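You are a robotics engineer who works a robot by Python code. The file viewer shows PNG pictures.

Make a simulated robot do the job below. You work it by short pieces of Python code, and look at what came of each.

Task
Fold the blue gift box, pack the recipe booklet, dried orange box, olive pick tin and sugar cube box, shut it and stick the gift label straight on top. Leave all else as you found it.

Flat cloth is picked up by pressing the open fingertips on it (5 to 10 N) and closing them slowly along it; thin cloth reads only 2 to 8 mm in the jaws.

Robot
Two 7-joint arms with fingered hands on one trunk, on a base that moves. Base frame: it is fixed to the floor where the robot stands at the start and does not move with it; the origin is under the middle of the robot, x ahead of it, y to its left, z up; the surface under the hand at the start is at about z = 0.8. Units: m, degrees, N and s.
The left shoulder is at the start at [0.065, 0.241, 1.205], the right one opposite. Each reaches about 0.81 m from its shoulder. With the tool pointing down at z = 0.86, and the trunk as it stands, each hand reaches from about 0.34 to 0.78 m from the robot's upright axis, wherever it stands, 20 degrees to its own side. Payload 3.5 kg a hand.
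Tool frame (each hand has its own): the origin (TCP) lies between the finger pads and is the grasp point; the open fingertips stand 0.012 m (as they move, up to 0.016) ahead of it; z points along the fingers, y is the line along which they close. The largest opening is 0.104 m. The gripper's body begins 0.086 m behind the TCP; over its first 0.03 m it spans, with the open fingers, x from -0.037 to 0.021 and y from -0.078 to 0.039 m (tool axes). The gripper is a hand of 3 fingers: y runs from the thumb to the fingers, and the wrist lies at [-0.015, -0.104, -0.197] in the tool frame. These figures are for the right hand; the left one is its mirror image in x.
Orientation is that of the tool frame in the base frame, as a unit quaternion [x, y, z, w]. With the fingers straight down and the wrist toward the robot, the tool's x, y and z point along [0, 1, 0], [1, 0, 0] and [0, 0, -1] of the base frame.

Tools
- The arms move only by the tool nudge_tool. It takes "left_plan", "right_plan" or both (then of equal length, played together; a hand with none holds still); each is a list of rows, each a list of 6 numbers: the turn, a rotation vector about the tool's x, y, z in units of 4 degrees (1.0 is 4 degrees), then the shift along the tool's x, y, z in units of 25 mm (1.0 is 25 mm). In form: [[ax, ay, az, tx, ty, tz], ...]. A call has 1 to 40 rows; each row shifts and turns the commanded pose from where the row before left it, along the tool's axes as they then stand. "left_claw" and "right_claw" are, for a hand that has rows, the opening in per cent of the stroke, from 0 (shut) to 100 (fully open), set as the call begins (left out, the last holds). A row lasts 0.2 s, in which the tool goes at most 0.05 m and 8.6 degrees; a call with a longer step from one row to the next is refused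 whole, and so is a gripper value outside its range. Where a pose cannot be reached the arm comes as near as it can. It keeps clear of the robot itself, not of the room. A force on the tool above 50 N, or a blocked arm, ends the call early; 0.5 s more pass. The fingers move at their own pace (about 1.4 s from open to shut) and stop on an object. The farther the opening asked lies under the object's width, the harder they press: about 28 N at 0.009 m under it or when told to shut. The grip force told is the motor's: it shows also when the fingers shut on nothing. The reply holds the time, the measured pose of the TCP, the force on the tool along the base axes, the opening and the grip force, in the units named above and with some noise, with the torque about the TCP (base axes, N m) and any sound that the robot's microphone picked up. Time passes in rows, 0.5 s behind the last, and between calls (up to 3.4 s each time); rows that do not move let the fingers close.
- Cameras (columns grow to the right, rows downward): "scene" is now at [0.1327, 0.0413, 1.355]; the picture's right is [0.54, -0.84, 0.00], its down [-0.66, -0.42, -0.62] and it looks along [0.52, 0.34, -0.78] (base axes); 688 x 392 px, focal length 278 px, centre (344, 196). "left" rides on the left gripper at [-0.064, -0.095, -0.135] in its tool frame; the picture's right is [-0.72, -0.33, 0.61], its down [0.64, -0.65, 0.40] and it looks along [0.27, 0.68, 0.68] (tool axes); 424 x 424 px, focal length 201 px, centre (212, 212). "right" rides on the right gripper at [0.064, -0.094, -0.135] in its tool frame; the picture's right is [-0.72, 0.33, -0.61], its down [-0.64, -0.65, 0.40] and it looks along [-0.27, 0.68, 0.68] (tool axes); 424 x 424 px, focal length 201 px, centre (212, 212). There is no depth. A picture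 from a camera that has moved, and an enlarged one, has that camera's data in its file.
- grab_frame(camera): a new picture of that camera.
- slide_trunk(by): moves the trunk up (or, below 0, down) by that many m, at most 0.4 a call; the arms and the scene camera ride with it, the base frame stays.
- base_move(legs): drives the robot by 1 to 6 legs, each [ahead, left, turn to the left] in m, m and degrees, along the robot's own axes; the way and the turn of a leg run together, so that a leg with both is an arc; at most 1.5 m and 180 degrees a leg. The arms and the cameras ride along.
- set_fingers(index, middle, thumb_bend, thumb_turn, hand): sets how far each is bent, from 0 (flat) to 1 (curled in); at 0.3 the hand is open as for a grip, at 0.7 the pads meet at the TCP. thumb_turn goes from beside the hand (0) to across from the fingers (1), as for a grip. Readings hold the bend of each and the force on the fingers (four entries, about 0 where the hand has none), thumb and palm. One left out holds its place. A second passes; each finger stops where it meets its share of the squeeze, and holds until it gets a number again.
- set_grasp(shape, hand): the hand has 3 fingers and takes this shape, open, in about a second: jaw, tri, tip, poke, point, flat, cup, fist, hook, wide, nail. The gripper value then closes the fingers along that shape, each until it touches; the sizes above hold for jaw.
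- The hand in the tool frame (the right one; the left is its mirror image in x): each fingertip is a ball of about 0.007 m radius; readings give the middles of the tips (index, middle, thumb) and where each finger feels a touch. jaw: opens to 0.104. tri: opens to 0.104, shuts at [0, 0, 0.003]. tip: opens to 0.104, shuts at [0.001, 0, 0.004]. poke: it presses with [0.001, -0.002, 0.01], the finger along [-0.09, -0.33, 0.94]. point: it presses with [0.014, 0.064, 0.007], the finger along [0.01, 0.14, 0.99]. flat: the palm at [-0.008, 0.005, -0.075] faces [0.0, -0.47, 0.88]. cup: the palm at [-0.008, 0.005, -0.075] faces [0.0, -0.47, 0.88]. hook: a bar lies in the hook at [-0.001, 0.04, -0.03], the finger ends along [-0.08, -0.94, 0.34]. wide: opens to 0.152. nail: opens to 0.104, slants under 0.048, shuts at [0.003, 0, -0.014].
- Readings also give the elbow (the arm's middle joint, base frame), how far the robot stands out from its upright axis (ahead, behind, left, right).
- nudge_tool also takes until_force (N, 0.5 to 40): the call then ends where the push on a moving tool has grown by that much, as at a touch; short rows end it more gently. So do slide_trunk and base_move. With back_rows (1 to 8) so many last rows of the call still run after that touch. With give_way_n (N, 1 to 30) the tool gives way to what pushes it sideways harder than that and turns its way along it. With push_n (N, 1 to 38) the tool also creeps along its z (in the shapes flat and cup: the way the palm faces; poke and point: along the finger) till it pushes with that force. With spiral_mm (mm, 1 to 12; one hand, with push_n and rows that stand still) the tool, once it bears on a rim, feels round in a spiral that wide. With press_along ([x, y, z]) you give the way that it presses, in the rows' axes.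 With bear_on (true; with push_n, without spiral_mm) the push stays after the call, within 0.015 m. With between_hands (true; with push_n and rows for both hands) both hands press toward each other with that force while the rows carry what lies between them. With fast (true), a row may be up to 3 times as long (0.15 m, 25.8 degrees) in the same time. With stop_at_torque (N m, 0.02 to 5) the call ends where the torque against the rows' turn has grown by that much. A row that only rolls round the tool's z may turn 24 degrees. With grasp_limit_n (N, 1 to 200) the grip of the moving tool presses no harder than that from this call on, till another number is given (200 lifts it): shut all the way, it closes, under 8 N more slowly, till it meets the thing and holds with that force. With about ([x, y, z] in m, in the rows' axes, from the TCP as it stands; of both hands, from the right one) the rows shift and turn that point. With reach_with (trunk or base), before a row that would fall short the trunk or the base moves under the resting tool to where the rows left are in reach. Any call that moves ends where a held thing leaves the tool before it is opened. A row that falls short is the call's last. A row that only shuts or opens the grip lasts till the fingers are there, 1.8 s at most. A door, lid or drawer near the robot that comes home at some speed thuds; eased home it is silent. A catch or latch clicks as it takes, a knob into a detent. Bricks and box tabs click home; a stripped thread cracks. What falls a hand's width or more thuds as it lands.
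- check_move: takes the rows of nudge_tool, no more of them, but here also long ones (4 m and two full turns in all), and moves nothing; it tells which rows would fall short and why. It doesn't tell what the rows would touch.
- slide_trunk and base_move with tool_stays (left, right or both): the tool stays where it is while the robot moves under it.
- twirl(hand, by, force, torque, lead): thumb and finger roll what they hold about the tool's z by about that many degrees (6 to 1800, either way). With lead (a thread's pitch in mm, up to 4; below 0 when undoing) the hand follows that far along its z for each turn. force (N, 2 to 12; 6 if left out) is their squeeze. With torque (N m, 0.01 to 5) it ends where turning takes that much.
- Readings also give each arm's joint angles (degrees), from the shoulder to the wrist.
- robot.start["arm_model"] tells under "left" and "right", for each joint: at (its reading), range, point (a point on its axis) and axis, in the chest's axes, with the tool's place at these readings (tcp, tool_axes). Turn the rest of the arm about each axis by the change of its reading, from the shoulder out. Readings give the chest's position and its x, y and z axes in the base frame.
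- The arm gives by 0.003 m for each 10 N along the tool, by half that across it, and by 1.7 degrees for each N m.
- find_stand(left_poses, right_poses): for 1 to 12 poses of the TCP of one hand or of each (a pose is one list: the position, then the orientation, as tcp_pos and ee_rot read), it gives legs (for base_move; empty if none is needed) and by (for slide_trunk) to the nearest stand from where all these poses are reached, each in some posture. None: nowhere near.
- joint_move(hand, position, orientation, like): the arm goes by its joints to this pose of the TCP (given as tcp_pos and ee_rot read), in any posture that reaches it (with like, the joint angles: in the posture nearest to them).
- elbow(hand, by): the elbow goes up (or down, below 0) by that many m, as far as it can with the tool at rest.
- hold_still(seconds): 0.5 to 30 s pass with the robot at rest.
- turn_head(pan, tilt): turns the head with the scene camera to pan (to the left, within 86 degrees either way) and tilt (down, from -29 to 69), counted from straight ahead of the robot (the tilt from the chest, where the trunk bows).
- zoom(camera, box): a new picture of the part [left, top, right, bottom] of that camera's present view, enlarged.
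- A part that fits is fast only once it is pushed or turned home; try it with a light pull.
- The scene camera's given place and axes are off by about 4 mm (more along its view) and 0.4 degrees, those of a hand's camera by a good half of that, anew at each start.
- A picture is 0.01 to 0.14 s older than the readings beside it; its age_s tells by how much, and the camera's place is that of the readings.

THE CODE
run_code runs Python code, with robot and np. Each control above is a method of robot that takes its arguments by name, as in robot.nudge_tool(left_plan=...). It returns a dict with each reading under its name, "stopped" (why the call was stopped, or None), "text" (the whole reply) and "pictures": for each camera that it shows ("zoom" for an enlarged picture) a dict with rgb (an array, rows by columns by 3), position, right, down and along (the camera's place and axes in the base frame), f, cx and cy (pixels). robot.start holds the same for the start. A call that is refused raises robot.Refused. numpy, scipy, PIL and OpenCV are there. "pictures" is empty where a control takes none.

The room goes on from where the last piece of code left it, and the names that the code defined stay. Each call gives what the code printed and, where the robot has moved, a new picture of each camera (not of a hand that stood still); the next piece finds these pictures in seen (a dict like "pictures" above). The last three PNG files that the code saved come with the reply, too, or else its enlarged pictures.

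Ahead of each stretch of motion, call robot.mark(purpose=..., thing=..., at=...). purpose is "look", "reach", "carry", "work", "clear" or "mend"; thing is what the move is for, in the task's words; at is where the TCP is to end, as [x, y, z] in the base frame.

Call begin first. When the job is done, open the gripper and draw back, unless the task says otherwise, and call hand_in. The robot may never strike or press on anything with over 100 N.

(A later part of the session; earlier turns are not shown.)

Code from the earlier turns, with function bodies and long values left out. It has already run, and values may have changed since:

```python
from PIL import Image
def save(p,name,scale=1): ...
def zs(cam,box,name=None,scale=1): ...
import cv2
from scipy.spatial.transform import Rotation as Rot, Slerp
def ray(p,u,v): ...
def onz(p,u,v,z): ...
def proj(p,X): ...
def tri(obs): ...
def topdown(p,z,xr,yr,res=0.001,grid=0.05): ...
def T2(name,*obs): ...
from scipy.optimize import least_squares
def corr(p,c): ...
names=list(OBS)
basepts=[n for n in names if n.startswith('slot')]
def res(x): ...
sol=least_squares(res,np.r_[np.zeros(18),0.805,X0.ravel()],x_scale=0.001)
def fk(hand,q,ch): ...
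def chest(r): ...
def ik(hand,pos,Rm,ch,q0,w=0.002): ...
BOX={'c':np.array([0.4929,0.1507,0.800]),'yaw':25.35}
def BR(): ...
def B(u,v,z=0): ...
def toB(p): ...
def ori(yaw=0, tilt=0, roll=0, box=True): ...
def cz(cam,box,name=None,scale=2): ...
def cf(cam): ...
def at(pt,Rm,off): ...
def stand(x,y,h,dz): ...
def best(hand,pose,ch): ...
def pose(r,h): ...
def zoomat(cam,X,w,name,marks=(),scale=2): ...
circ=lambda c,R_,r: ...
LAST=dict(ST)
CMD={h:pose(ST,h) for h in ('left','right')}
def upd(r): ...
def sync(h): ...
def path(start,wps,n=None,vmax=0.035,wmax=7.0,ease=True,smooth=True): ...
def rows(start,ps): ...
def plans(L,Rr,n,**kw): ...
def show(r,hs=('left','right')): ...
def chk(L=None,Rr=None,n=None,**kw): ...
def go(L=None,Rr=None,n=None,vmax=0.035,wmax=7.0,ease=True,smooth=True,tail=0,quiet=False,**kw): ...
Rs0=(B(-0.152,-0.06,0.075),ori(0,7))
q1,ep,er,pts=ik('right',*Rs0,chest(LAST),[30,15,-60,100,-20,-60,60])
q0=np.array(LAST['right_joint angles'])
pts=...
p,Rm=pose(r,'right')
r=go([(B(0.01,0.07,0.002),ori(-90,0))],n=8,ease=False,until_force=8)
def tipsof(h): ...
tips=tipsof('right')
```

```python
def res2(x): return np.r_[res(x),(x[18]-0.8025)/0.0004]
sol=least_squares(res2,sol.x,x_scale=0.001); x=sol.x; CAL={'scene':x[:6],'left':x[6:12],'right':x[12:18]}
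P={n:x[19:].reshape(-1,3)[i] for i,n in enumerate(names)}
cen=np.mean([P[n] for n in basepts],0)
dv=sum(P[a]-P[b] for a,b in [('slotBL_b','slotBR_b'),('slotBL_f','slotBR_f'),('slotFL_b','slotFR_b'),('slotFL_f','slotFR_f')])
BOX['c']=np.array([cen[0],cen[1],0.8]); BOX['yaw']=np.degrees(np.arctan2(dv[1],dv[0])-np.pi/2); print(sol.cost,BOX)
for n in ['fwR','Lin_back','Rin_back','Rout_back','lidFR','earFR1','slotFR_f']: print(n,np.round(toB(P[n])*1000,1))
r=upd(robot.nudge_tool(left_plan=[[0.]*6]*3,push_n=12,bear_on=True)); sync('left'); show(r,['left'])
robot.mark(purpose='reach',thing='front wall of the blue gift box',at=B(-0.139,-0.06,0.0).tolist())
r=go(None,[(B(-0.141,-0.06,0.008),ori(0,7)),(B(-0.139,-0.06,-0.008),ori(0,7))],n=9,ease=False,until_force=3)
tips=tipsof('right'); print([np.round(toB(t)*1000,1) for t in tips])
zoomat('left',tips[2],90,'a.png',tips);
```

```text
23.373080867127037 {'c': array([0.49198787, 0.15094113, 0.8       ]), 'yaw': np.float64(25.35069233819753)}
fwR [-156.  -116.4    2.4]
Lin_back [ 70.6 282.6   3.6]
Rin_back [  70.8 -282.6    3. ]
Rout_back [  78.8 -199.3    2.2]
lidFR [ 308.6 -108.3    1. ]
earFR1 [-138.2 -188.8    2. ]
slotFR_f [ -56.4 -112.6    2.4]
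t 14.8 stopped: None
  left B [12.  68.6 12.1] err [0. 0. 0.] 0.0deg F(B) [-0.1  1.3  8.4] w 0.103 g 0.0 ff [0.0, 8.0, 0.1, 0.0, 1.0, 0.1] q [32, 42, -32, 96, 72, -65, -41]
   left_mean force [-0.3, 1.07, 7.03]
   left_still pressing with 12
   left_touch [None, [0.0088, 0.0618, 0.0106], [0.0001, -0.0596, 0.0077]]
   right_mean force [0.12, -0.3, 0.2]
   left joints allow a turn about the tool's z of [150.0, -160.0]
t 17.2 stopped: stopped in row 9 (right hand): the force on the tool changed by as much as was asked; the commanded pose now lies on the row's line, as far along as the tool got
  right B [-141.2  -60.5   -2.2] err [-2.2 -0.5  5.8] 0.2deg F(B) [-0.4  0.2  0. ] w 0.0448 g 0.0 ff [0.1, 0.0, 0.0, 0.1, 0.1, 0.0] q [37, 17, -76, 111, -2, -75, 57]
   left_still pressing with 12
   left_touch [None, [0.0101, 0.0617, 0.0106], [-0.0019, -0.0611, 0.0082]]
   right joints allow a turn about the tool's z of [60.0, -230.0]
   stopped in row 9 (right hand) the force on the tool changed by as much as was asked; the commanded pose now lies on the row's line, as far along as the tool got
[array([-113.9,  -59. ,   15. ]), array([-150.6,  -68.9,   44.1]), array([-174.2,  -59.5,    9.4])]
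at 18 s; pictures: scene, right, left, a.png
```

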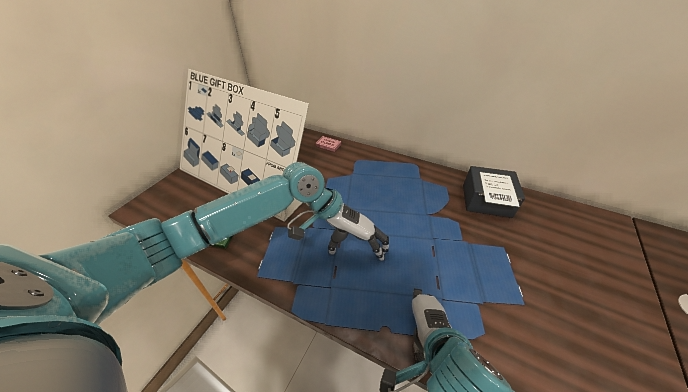

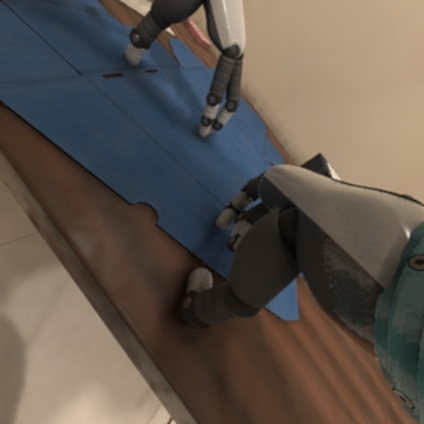

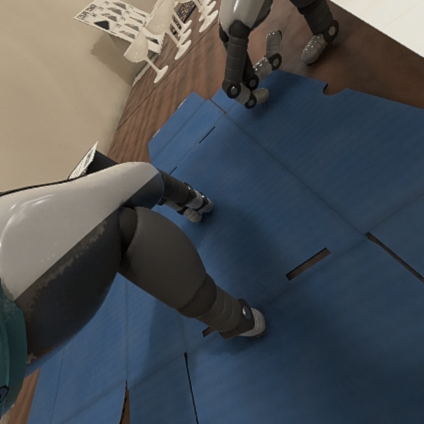

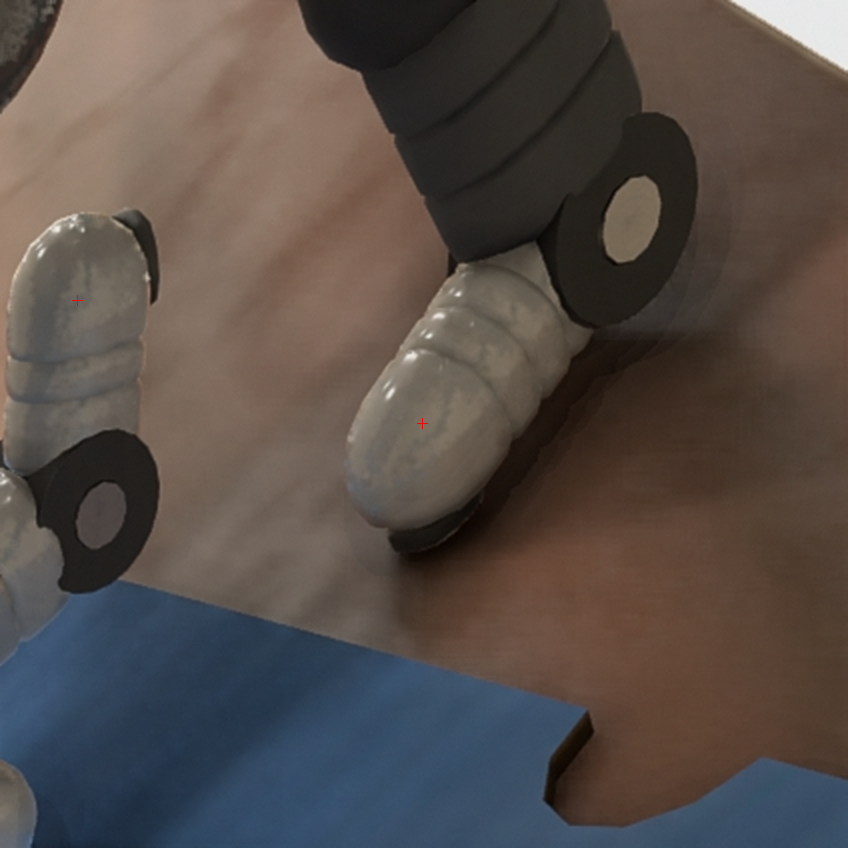

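```python
robot.mark(purpose='work',thing='fold the front wall up',at=B(-0.122,-0.06,-0.002).tolist())
p,Rm=CMD['right']
r=go(None,[(p+BR()@np.array([0.019,0,0]),Rm)],n=8,ease=False,push_n=3,until_force=6)
tips=tipsof('right'); print([np.round(toB(t)*1000,1) for t in tips],r['right_fingertips'])
zoomat('left',tips[2],90,'a.png',tips);zoomat('right',tips[2],90,'b.png',tips);
```

```text
t 19.6 stopped: stopped in row 8 (right hand): the force on the tool changed by as much as was asked; the commanded pose now lies on the row's line, as far along as the tool got
  right B [-126.9  -59.9   -3.7] err [-4.7  0.7 -1.5] 0.4deg F(B) [-1.5 -0.3  2.1] w 0.0447 g 0.0 ff [0.0, 0.0, 0.1, 0.0, 3.3, 0.1] q [38, 16, -75, 108, -1, -74, 56]
   left_still pressing with 12
   left_touch [None, [0.0094, 0.0622, 0.011], [-0.0025, -0.0605, 0.0092]]
   right_touch [None, None, [-0.0013, -0.0309, -0.0067]]
   right joints allow a turn about the tool's z of [60.0, -220.0]
   stopped in row 8 (right hand) the force on the tool changed by as much as was asked; the commanded pose now lies on the row's line, as far along as the tool got
[array([-99.6, -58.3,  13.4]), array([-136.1,  -68.1,   42.6]), array([-158.4,  -58.8,    7.6])] [[0.0015, 0.0292, -0.0137], [-0.0083, -0.0036, -0.0471], [0.0011, -0.0299, -0.015]]
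at 21 s; pictures: scene, right, a.png, b.png
```

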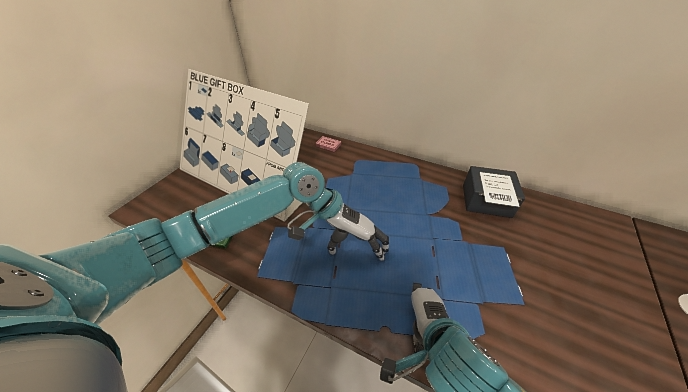

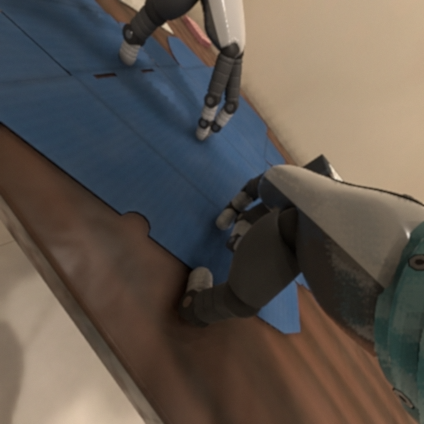

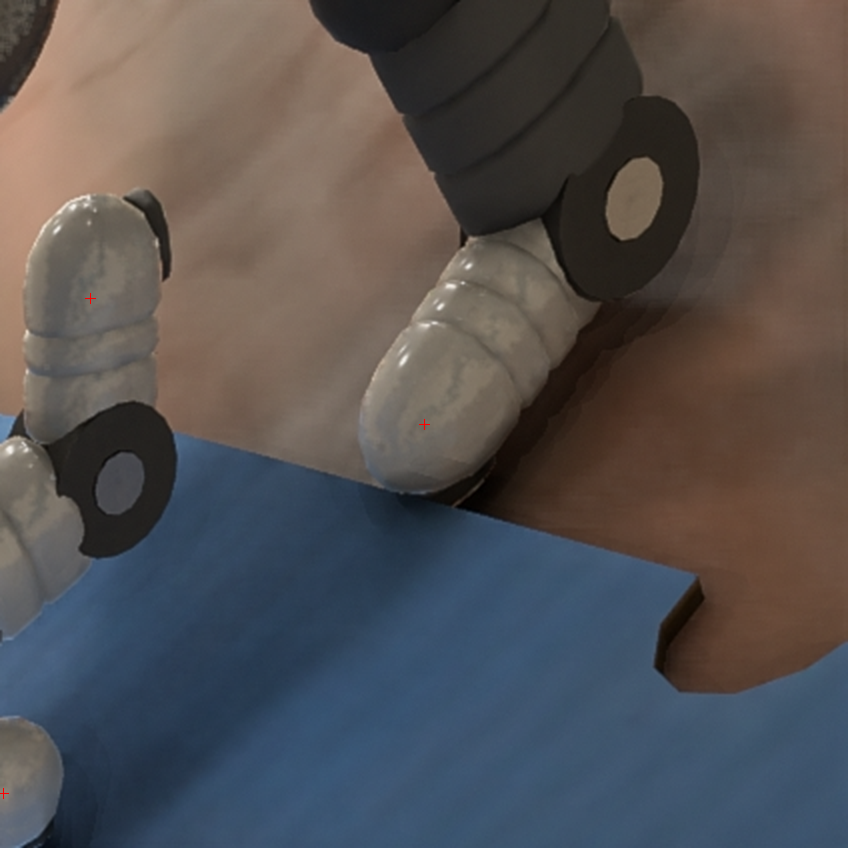

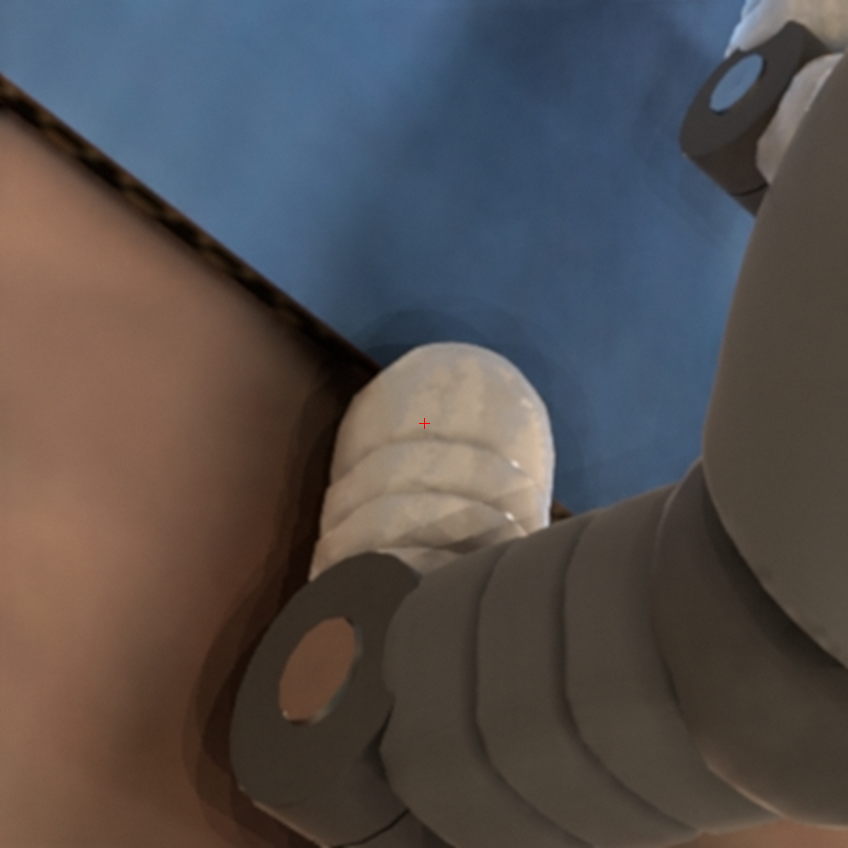

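```python
p0,Rm=CMD['right']; Rw=0.077
def arcF(a,pre=0.0015):
    a=np.radians(a); return (p0+BR()@np.array([Rw-(Rw-pre)*np.cos(a),0,(Rw-pre)*np.sin(a)+0.001]),Rm)
robot.mark(purpose='work',thing='fold the front wall up',at=arcF(60)[0].tolist())
r=go(None,[arcF(a) for a in (0.5,5,10,15,20,25,30)],n=6,ease=False,tail=2)
tips=tipsof('right'); print([np.round(toB(t)*1000,1) for t in tips],r['right_fingertips'])
zoomat('left',tips[2],130,'a.png',tips);zoomat('right',tips[2],130,'b.png',tips);
```

```text
t 22.8 stopped: None
  right B [-115.4  -59.3   36. ] err [-0.   0.6  1. ] 0.3deg F(B) [ 0.3 -0.5  0.2] w 0.0443 g 0.1 ff [0.0, 0.0, 0.1, 0.1, 0.1, 0.1] q [42, 14, -72, 111, 3, -79, 53]
   left_mean force [-0.45, 1.37, 12.2]
   left_still pressing with 12
   left_touch [None, [0.0086, 0.0621, 0.0109], [-0.0038, -0.0616, 0.0095]]
   right_mean force [0.01, 0.11, 0.14]
   right joints allow a turn about the tool's z of [60.0, -220.0]
[array([-88.1, -57.8,  53.2]), array([-124.7,  -67.5,   82.3]), array([-146.9,  -58.1,   47.2])] [[0.0015, 0.0292, -0.0137], [-0.0083, -0.0036, -0.0471], [0.0011, -0.0299, -0.015]]
at 24 s; pictures: scene, right, a.png, b.png
```

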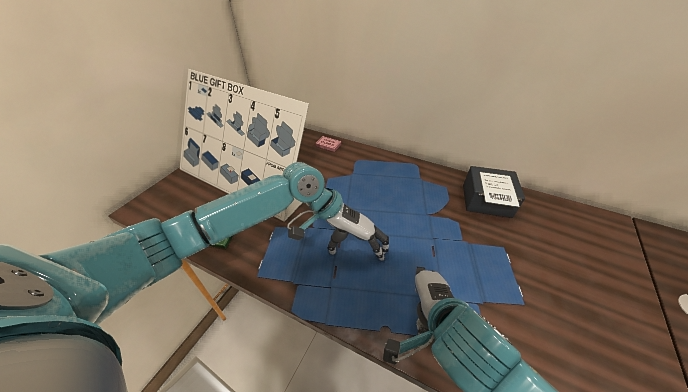

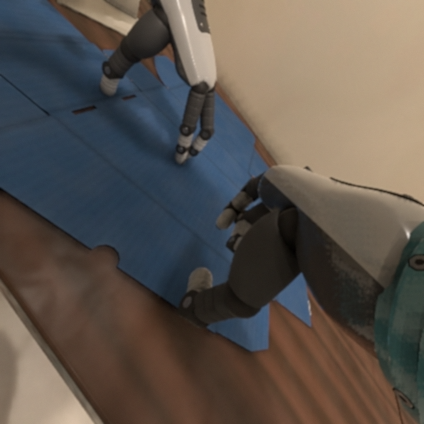

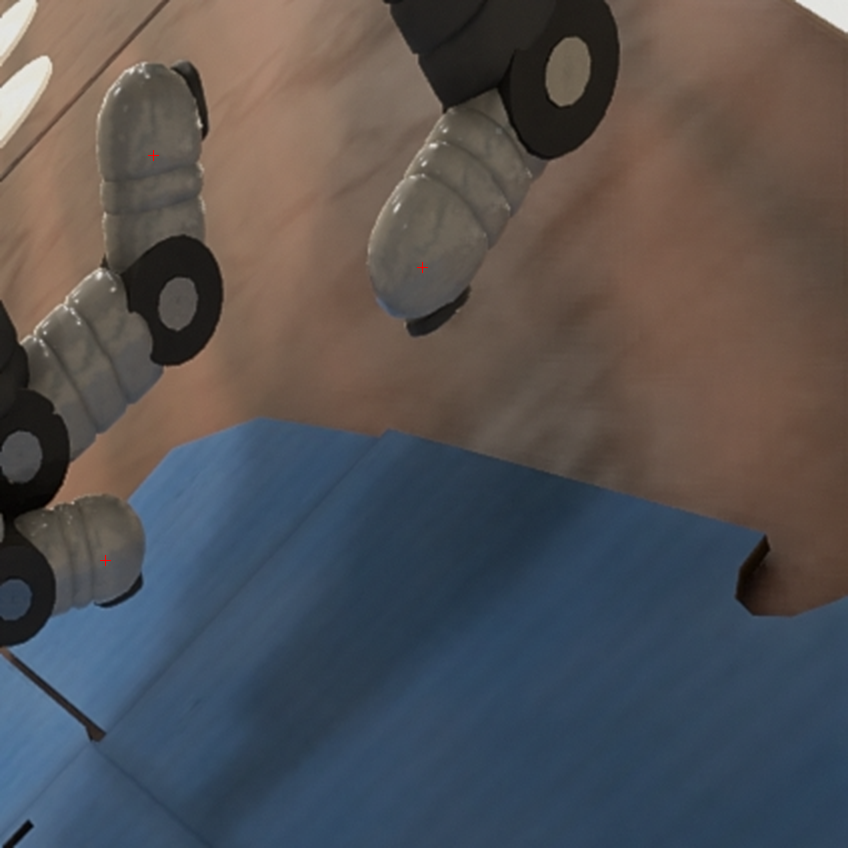

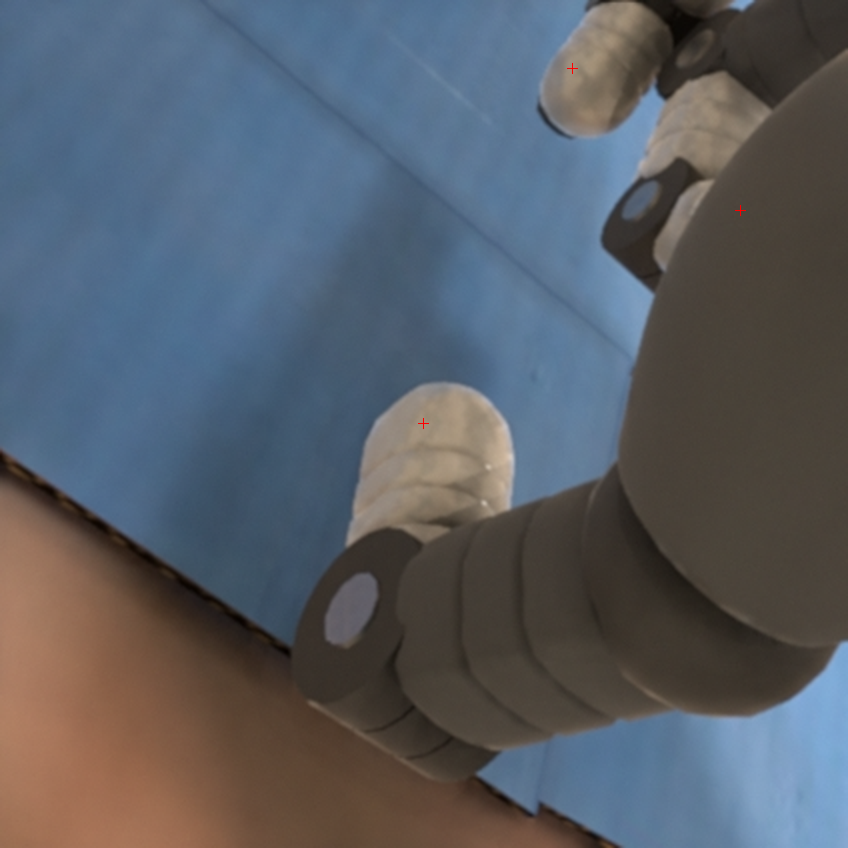

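```python
def drawB(*pts): return np.array([B(*p) for p in pts])
fw=drawB((-0.156,-0.1164,0.0025),(-0.156,0.1164,0.0025),(-0.079,0.1164,0.0025),(-0.079,-0.1164,0.0025),(-0.156,-0.1164,0.0025))
zl=zoomat('left',B(-0.15,-0.04,0.003),130,'a.png',[fw]);zr=zoomat('right',B(-0.15,0.0,0.003),130,'b.png',[fw]);zs_=zoomat('scene',B(-0.13,0.03,0.003),130,'c.png',[fw]);
```

```text
at 27 s; pictures: a.png, b.png, c.png
```

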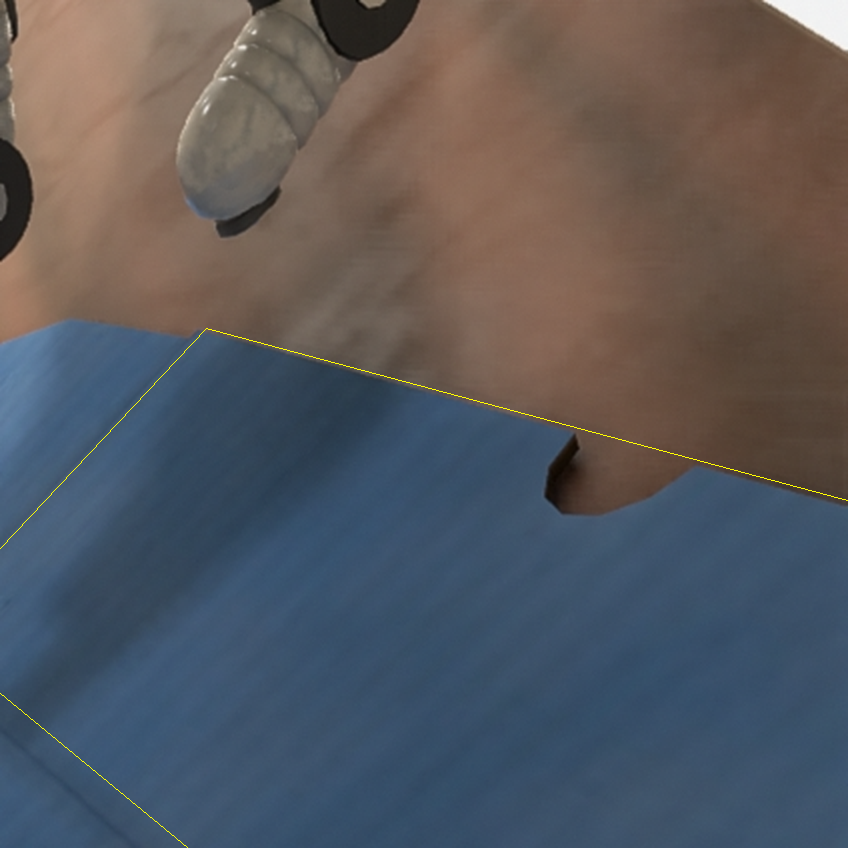

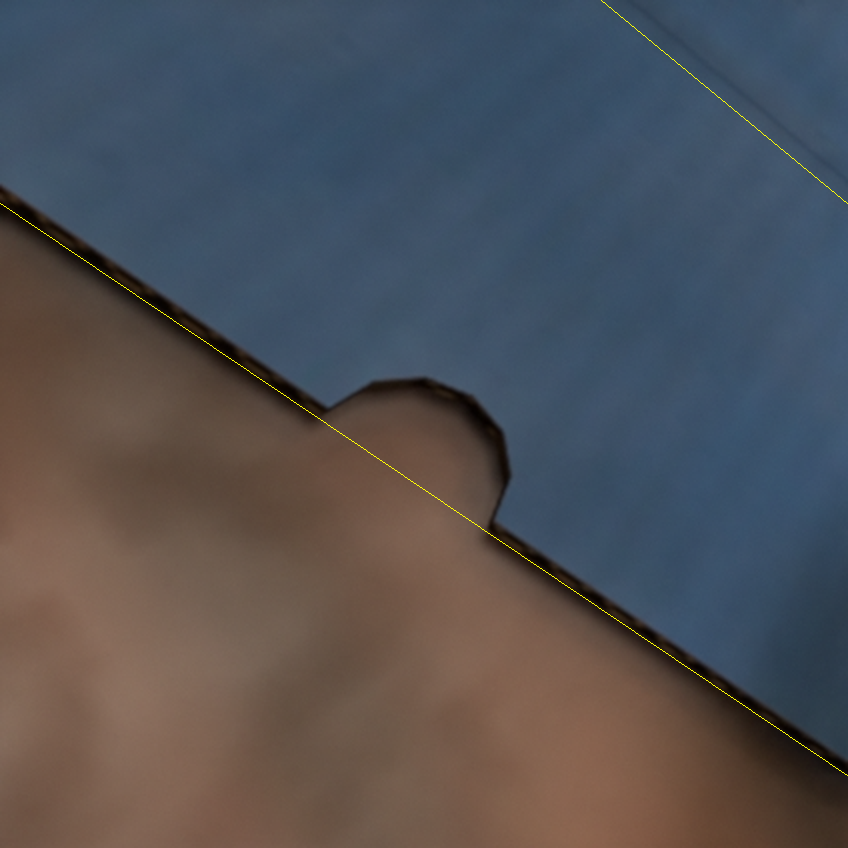

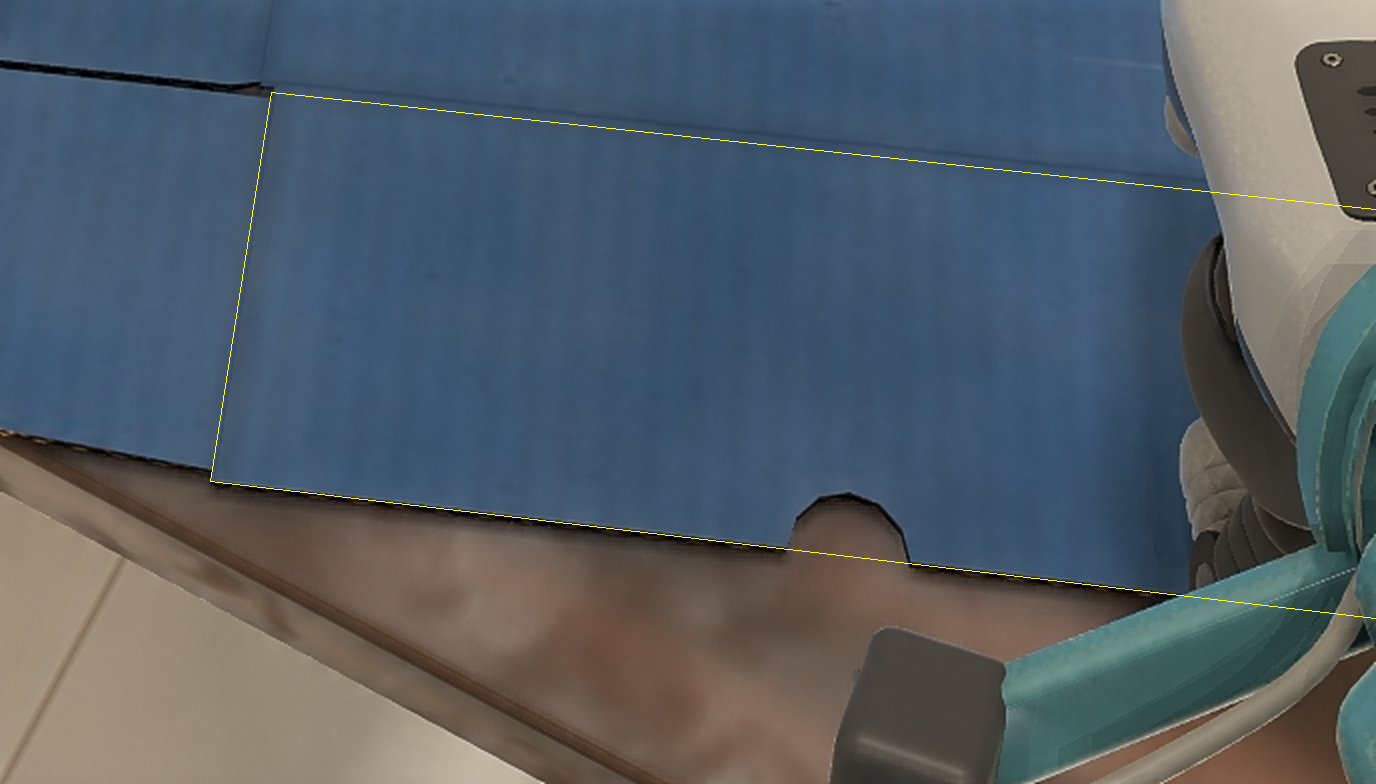

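```python
robot.mark(purpose='mend',thing='get the nail under the front wall',at=B(-0.125,-0.045,-0.003).tolist())
Rm=ori(0,7)
r=go(None,[(B(-0.130,-0.05,0.014),Rm),(B(-0.134,-0.045,0.003),Rm),(B(-0.134,-0.045,-0.0035),Rm)],n=6)
r=go(None,[(B(-0.1235,-0.045,-0.0035),Rm)],n=7,ease=False,push_n=5,tail=2)
tips=tipsof('right'); print([np.round(toB(t)*1000,1) for t in tips],r['right_fingertips'])
zoomat('left',tips[2],70,'a.png',tips);zoomat('right',tips[2],70,'b.png',tips);
```

```text
t 29.0 stopped: None
  right B [-134.2  -44.1   -2.5] err [-0.2  0.9  1. ] 0.2deg F(B) [ 0.2 -0.2  1. ] w 0.0443 g 0.1 ff [0.1, 0.0, 0.0, 0.0, 0.0, 0.1] q [38, 14, -76, 109, -3, -76, 56]
   left_still pressing with 12
   left_touch [None, [0.0095, 0.0617, 0.011], [0.0001, -0.0592, 0.0082]]
   right joints allow a turn about the tool's z of [50.0, -230.0]
t 31.3 stopped: None
  right B [-125.3  -44.8   -2.1] err [-1.8  0.2  1.4] 0.4deg F(B) [-5.9 -1.3  1.8] w 0.0446 g 0.2 ff [0.0, 0.1, 0.1, 0.0, 7.9, 0.0] q [38, 13, -75, 107, -1, -75, 56]
   left_mean force [-0.68, 2.25, 11.41]
   left_still pressing with 12
   left_touch [None, [0.0092, 0.0624, 0.011], [-0.0001, -0.0594, 0.0085]]
   right_mean force [-5.79, -3.93, 4.49]
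   right_touch [None, None, [-0.0023, -0.0281, -0.0078]]
   right joints allow a turn about the tool's z of [50.0, -220.0]
[array([-98. , -43.2,  14.9]), array([-134.4,  -53.2,   44.2]), array([-157.8,  -43.6,    9.6])] [[0.0015, 0.0292, -0.0137], [-0.0083, -0.0036, -0.0471], [0.0014, -0.0309, -0.0154]]
at 32 s; pictures: scene, right, a.png, b.png
```

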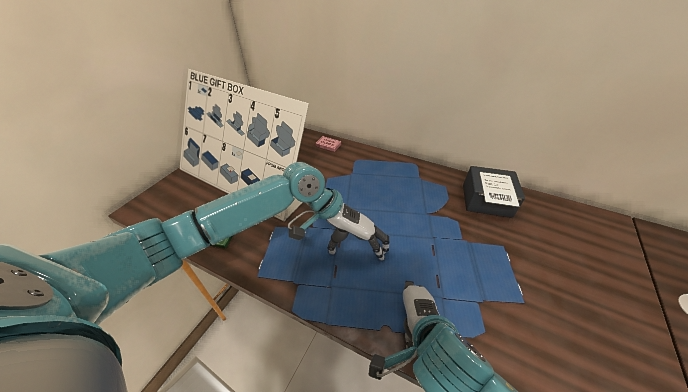

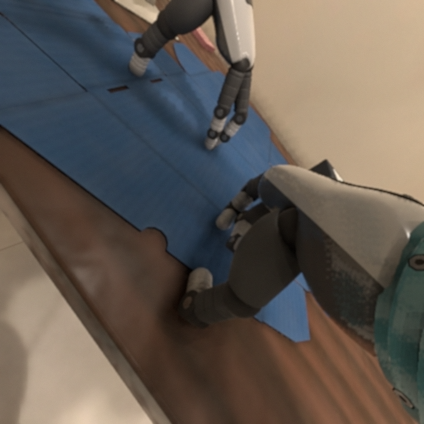

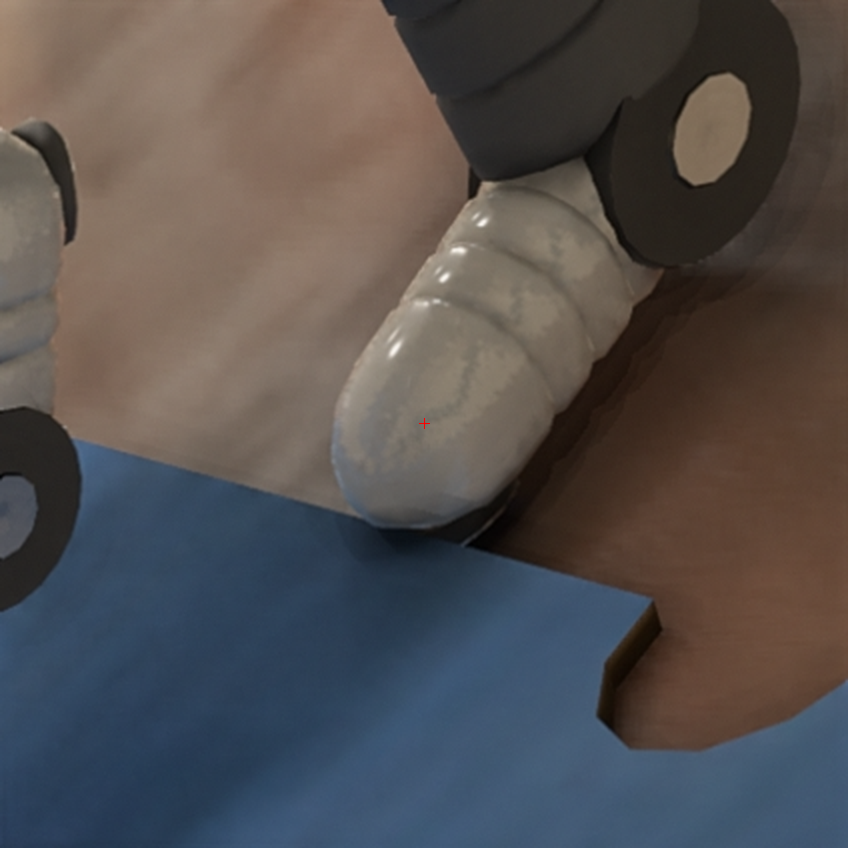

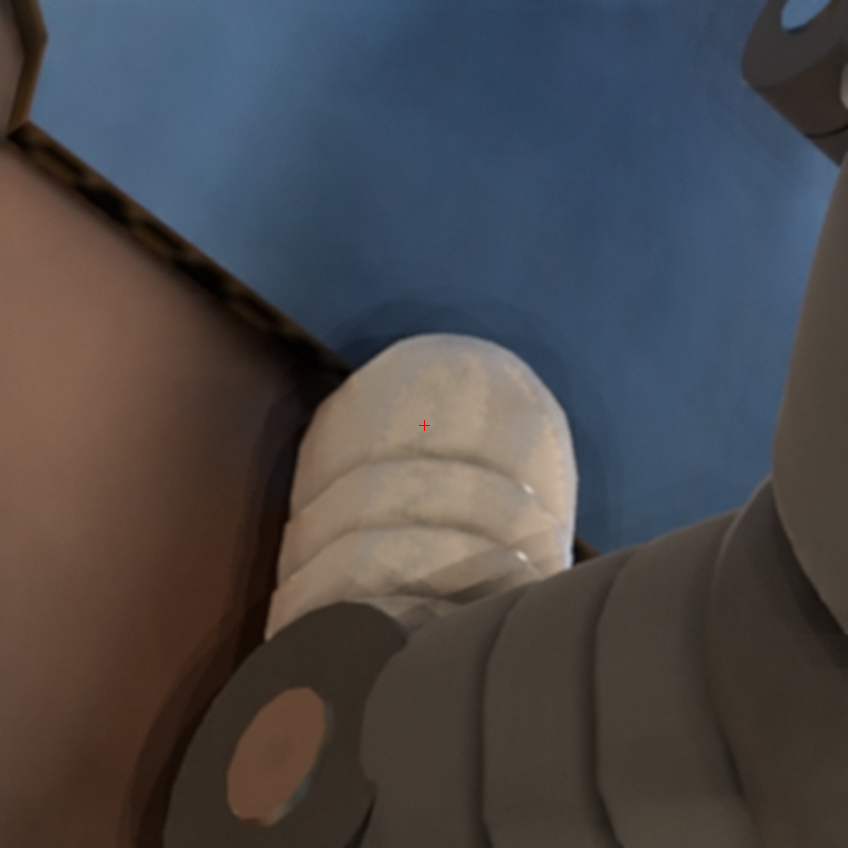

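```python
zl=zoomat('left',B(-0.155,-0.03,0.003),70,'a.png',[fw]);zs_=zoomat('scene',B(-0.155,-0.03,0.003),60,'b.png',[fw]);zr=zoomat('right',B(-0.155,-0.02,0.003),100,'c.png',[fw])
```

```text
at 36 s; pictures: a.png, b.png, c.png
```

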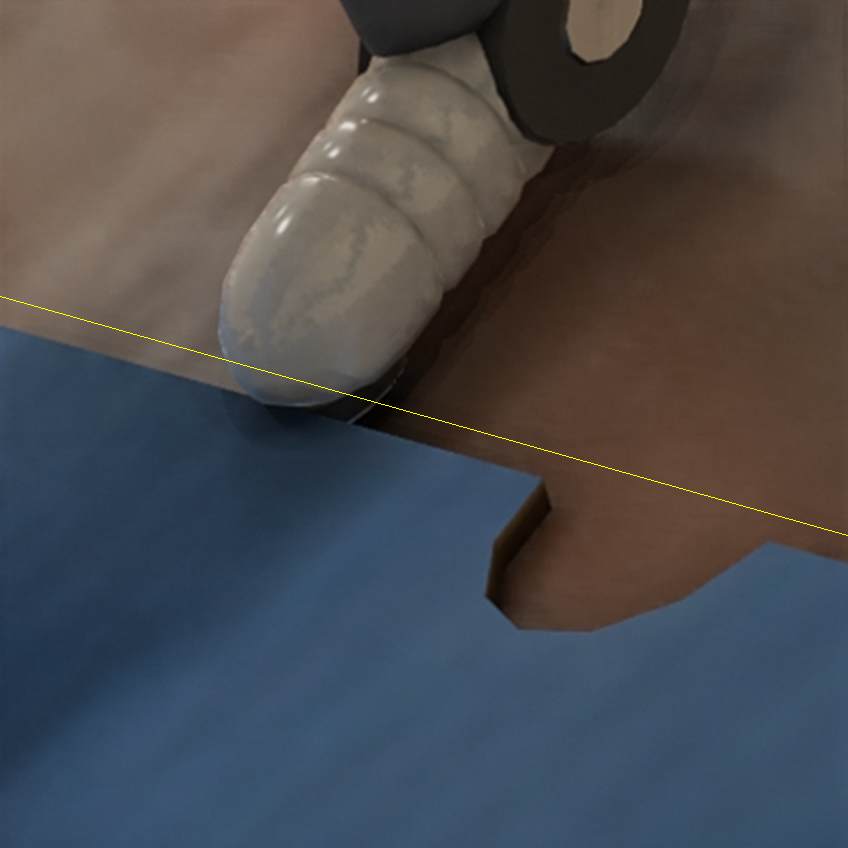

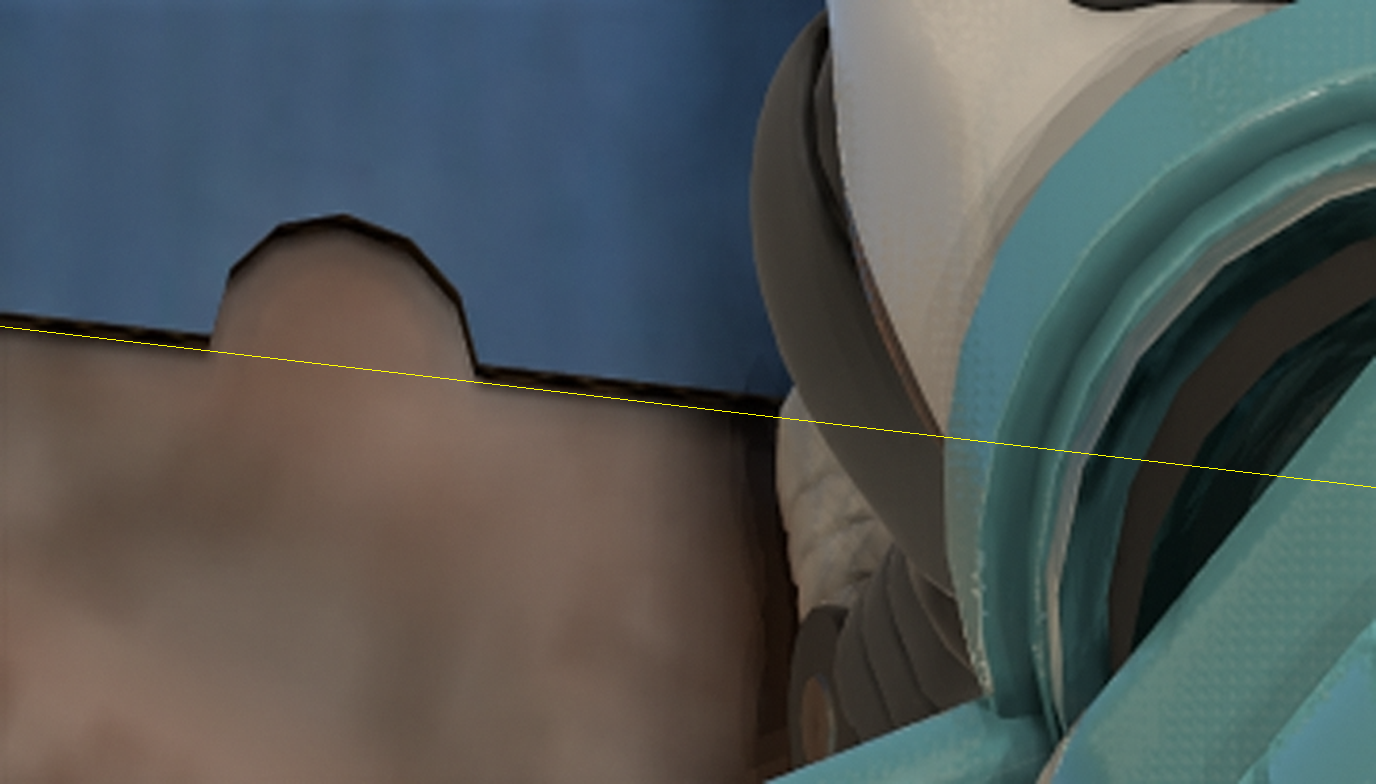

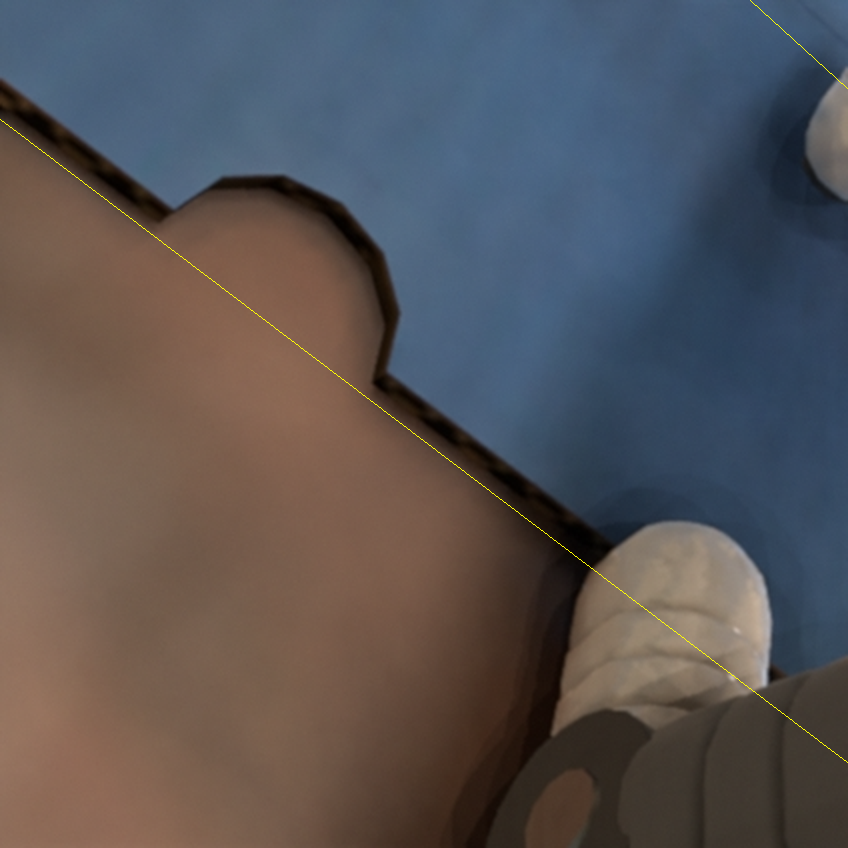

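```python
def onplane(p,u,v,P0,nrm):
    o,d=ray(p,u,v); return o+d*((P0-o)@nrm)/(d@nrm)
p,Rm=pose(LAST,'right'); tc=tipsof('right')[2]
zl=zoomat('left',tc+np.array([0,0,0.008]),90,None)
im=np.array(Image.fromarray(zl['rgb']))
# rectify the side view onto the thumb's plane
def side(z,P0,e1,e2,nrm,off,rng=0.035,res=0.0001,name='a.png'):
    a=np.arange(-rng,rng,res); b=np.arange(rng,-rng,-res); A,Bq=np.meshgrid(a,b)
    X=P0+nrm*off+A[...,None]*e1+Bq[...,None]*e2
    uv=proj(z,X).astype(np.float32); im=np.ascontiguousarray(cv2.remap(z['rgb'],uv[...,0],uv[...,1],cv2.INTER_CUBIC))
    n=im.shape[0]
    for k in range(0,n,50):
        for j in range(0,n,50): cv2.drawMarker(im,(k,j),(255,255,0),cv2.MARKER_CROSS,5,1)
    cv2.drawMarker(im,(n//2,n//2),(255,0,0),cv2.MARKER_CROSS,15,1)
    Image.fromarray(im).save(name); return im
i1=side(zl,tc,BR()[:,0],np.array([0,0,1.]),BR()[:,1],0.0,name='a.png')
i2=side(zl,tc,BR()[:,0],np.array([0,0,1.]),BR()[:,1],0.009,name='b.png')
```

```text
at 38 s; pictures: a.png, b.png
```

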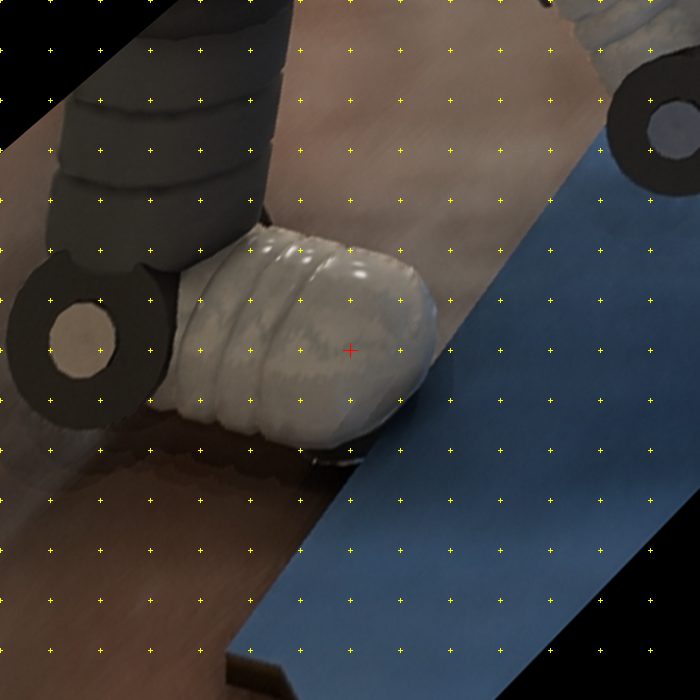

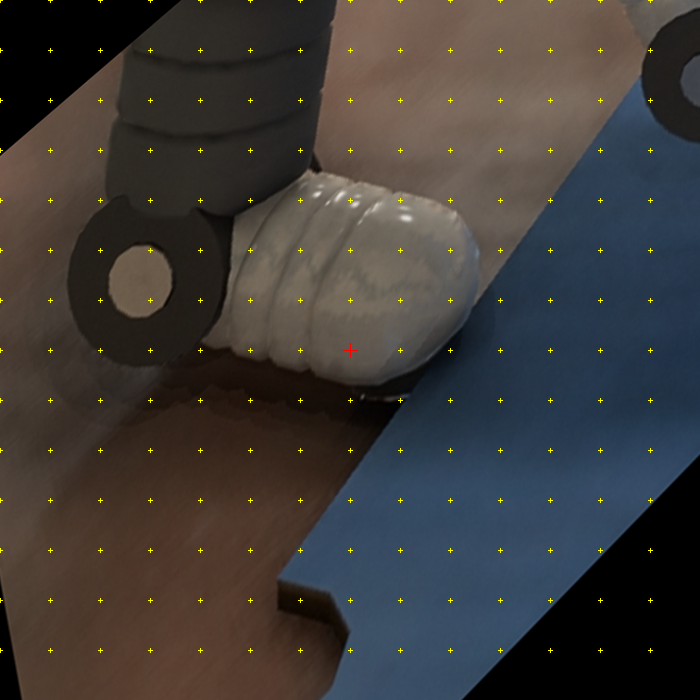

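```python
TN=np.array([0.0011,-0.0305,-0.0153])   # thumb tip in nail shape, right hand
robot.mark(purpose='mend',thing='get the nail under the front wall',at=B(-0.128,-0.04,-0.005).tolist())
r=upd(robot.set_fingers(index=0.9,hand='right')); print(r['right_fingertips'],r['right_bend'])
Rm=ori(0,-6)
r=go(None,[at(B(-0.164,-0.04,0.0115),ori(0,2),TN),at(B(-0.167,-0.035,0.0085),Rm,TN)],n=5)
r=upd(robot.nudge_tool(right_plan=[[0.]*6]*4,push_n=4)); sync('right'); show(r,['right'])
tips=tipsof('right'); print([np.round(toB(t)*1000,1) for t in tips],r['right_fingertips'])
tc=tips[2]; zl=zoomat('left',tc+np.array([0,0,0.008]),90,'b.png')
i1=side(zl,tc,BR()[:,0],np.array([0,0,1.]),BR()[:,1],0.005,name='a.png')
```

```text
[[0.0053, -0.0041, -0.0284], [-0.0083, -0.0036, -0.0471], [0.0015, -0.0307, -0.0144]] [0.83, 0.93, 0.4, 1.0]
t 40.7 stopped: None
  right B [-135.1  -36.2   -9.3] err [ 3.2 -0.1  0.6] 0.4deg F(B) [ 0.6 -2.3  5.8] w 0.0121 g 2.7 ff [0.0, 0.0, 0.0, 0.0, 5.9, 0.0] q [41, 8, -72, 102, 11, -83, 51]
   left_still pressing with 12
   left_touch [None, [0.0099, 0.0621, 0.0117], [-0.0031, -0.0608, 0.0095]]
   right_touch [None, None, [-0.0039, -0.0229, -0.0069]]
   right joints allow a turn about the tool's z of [50.0, -140.0]
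t 41.8 stopped: None
  right B [-135.3  -36.4   -9.3] err [0. 0. 0.] 0.0deg F(B) [-1.5 -1.2  3.2] w 0.0123 g 1.8 ff [0.0, 0.1, 0.1, 0.1, 3.9, 0.1] q [41, 8, -72, 102, 11, -83, 51]
   left_mean force [1.98, 0.48, 12.63]
   left_still pressing with 12
   left_touch [None, [0.0098, 0.0623, 0.0111], [-0.004, -0.0614, 0.0092]]
   right_mean force [0.74, -1.42, 3.98]
   right_touch [None, None, [-0.004, -0.0234, -0.0063]]
   right joints allow a turn about the tool's z of [50.0, -140.0]
[array([-146.8,  -32.4,   30.4]), array([-134.2,  -44.9,   37.9]), array([-162.6,  -36.8,    8. ])] [[0.0041, -0.0154, -0.0383], [-0.0083, -0.0036, -0.0471], [-0.0004, -0.0289, -0.0145]]
at 42 s; pictures: scene, right, b.png, a.png
```

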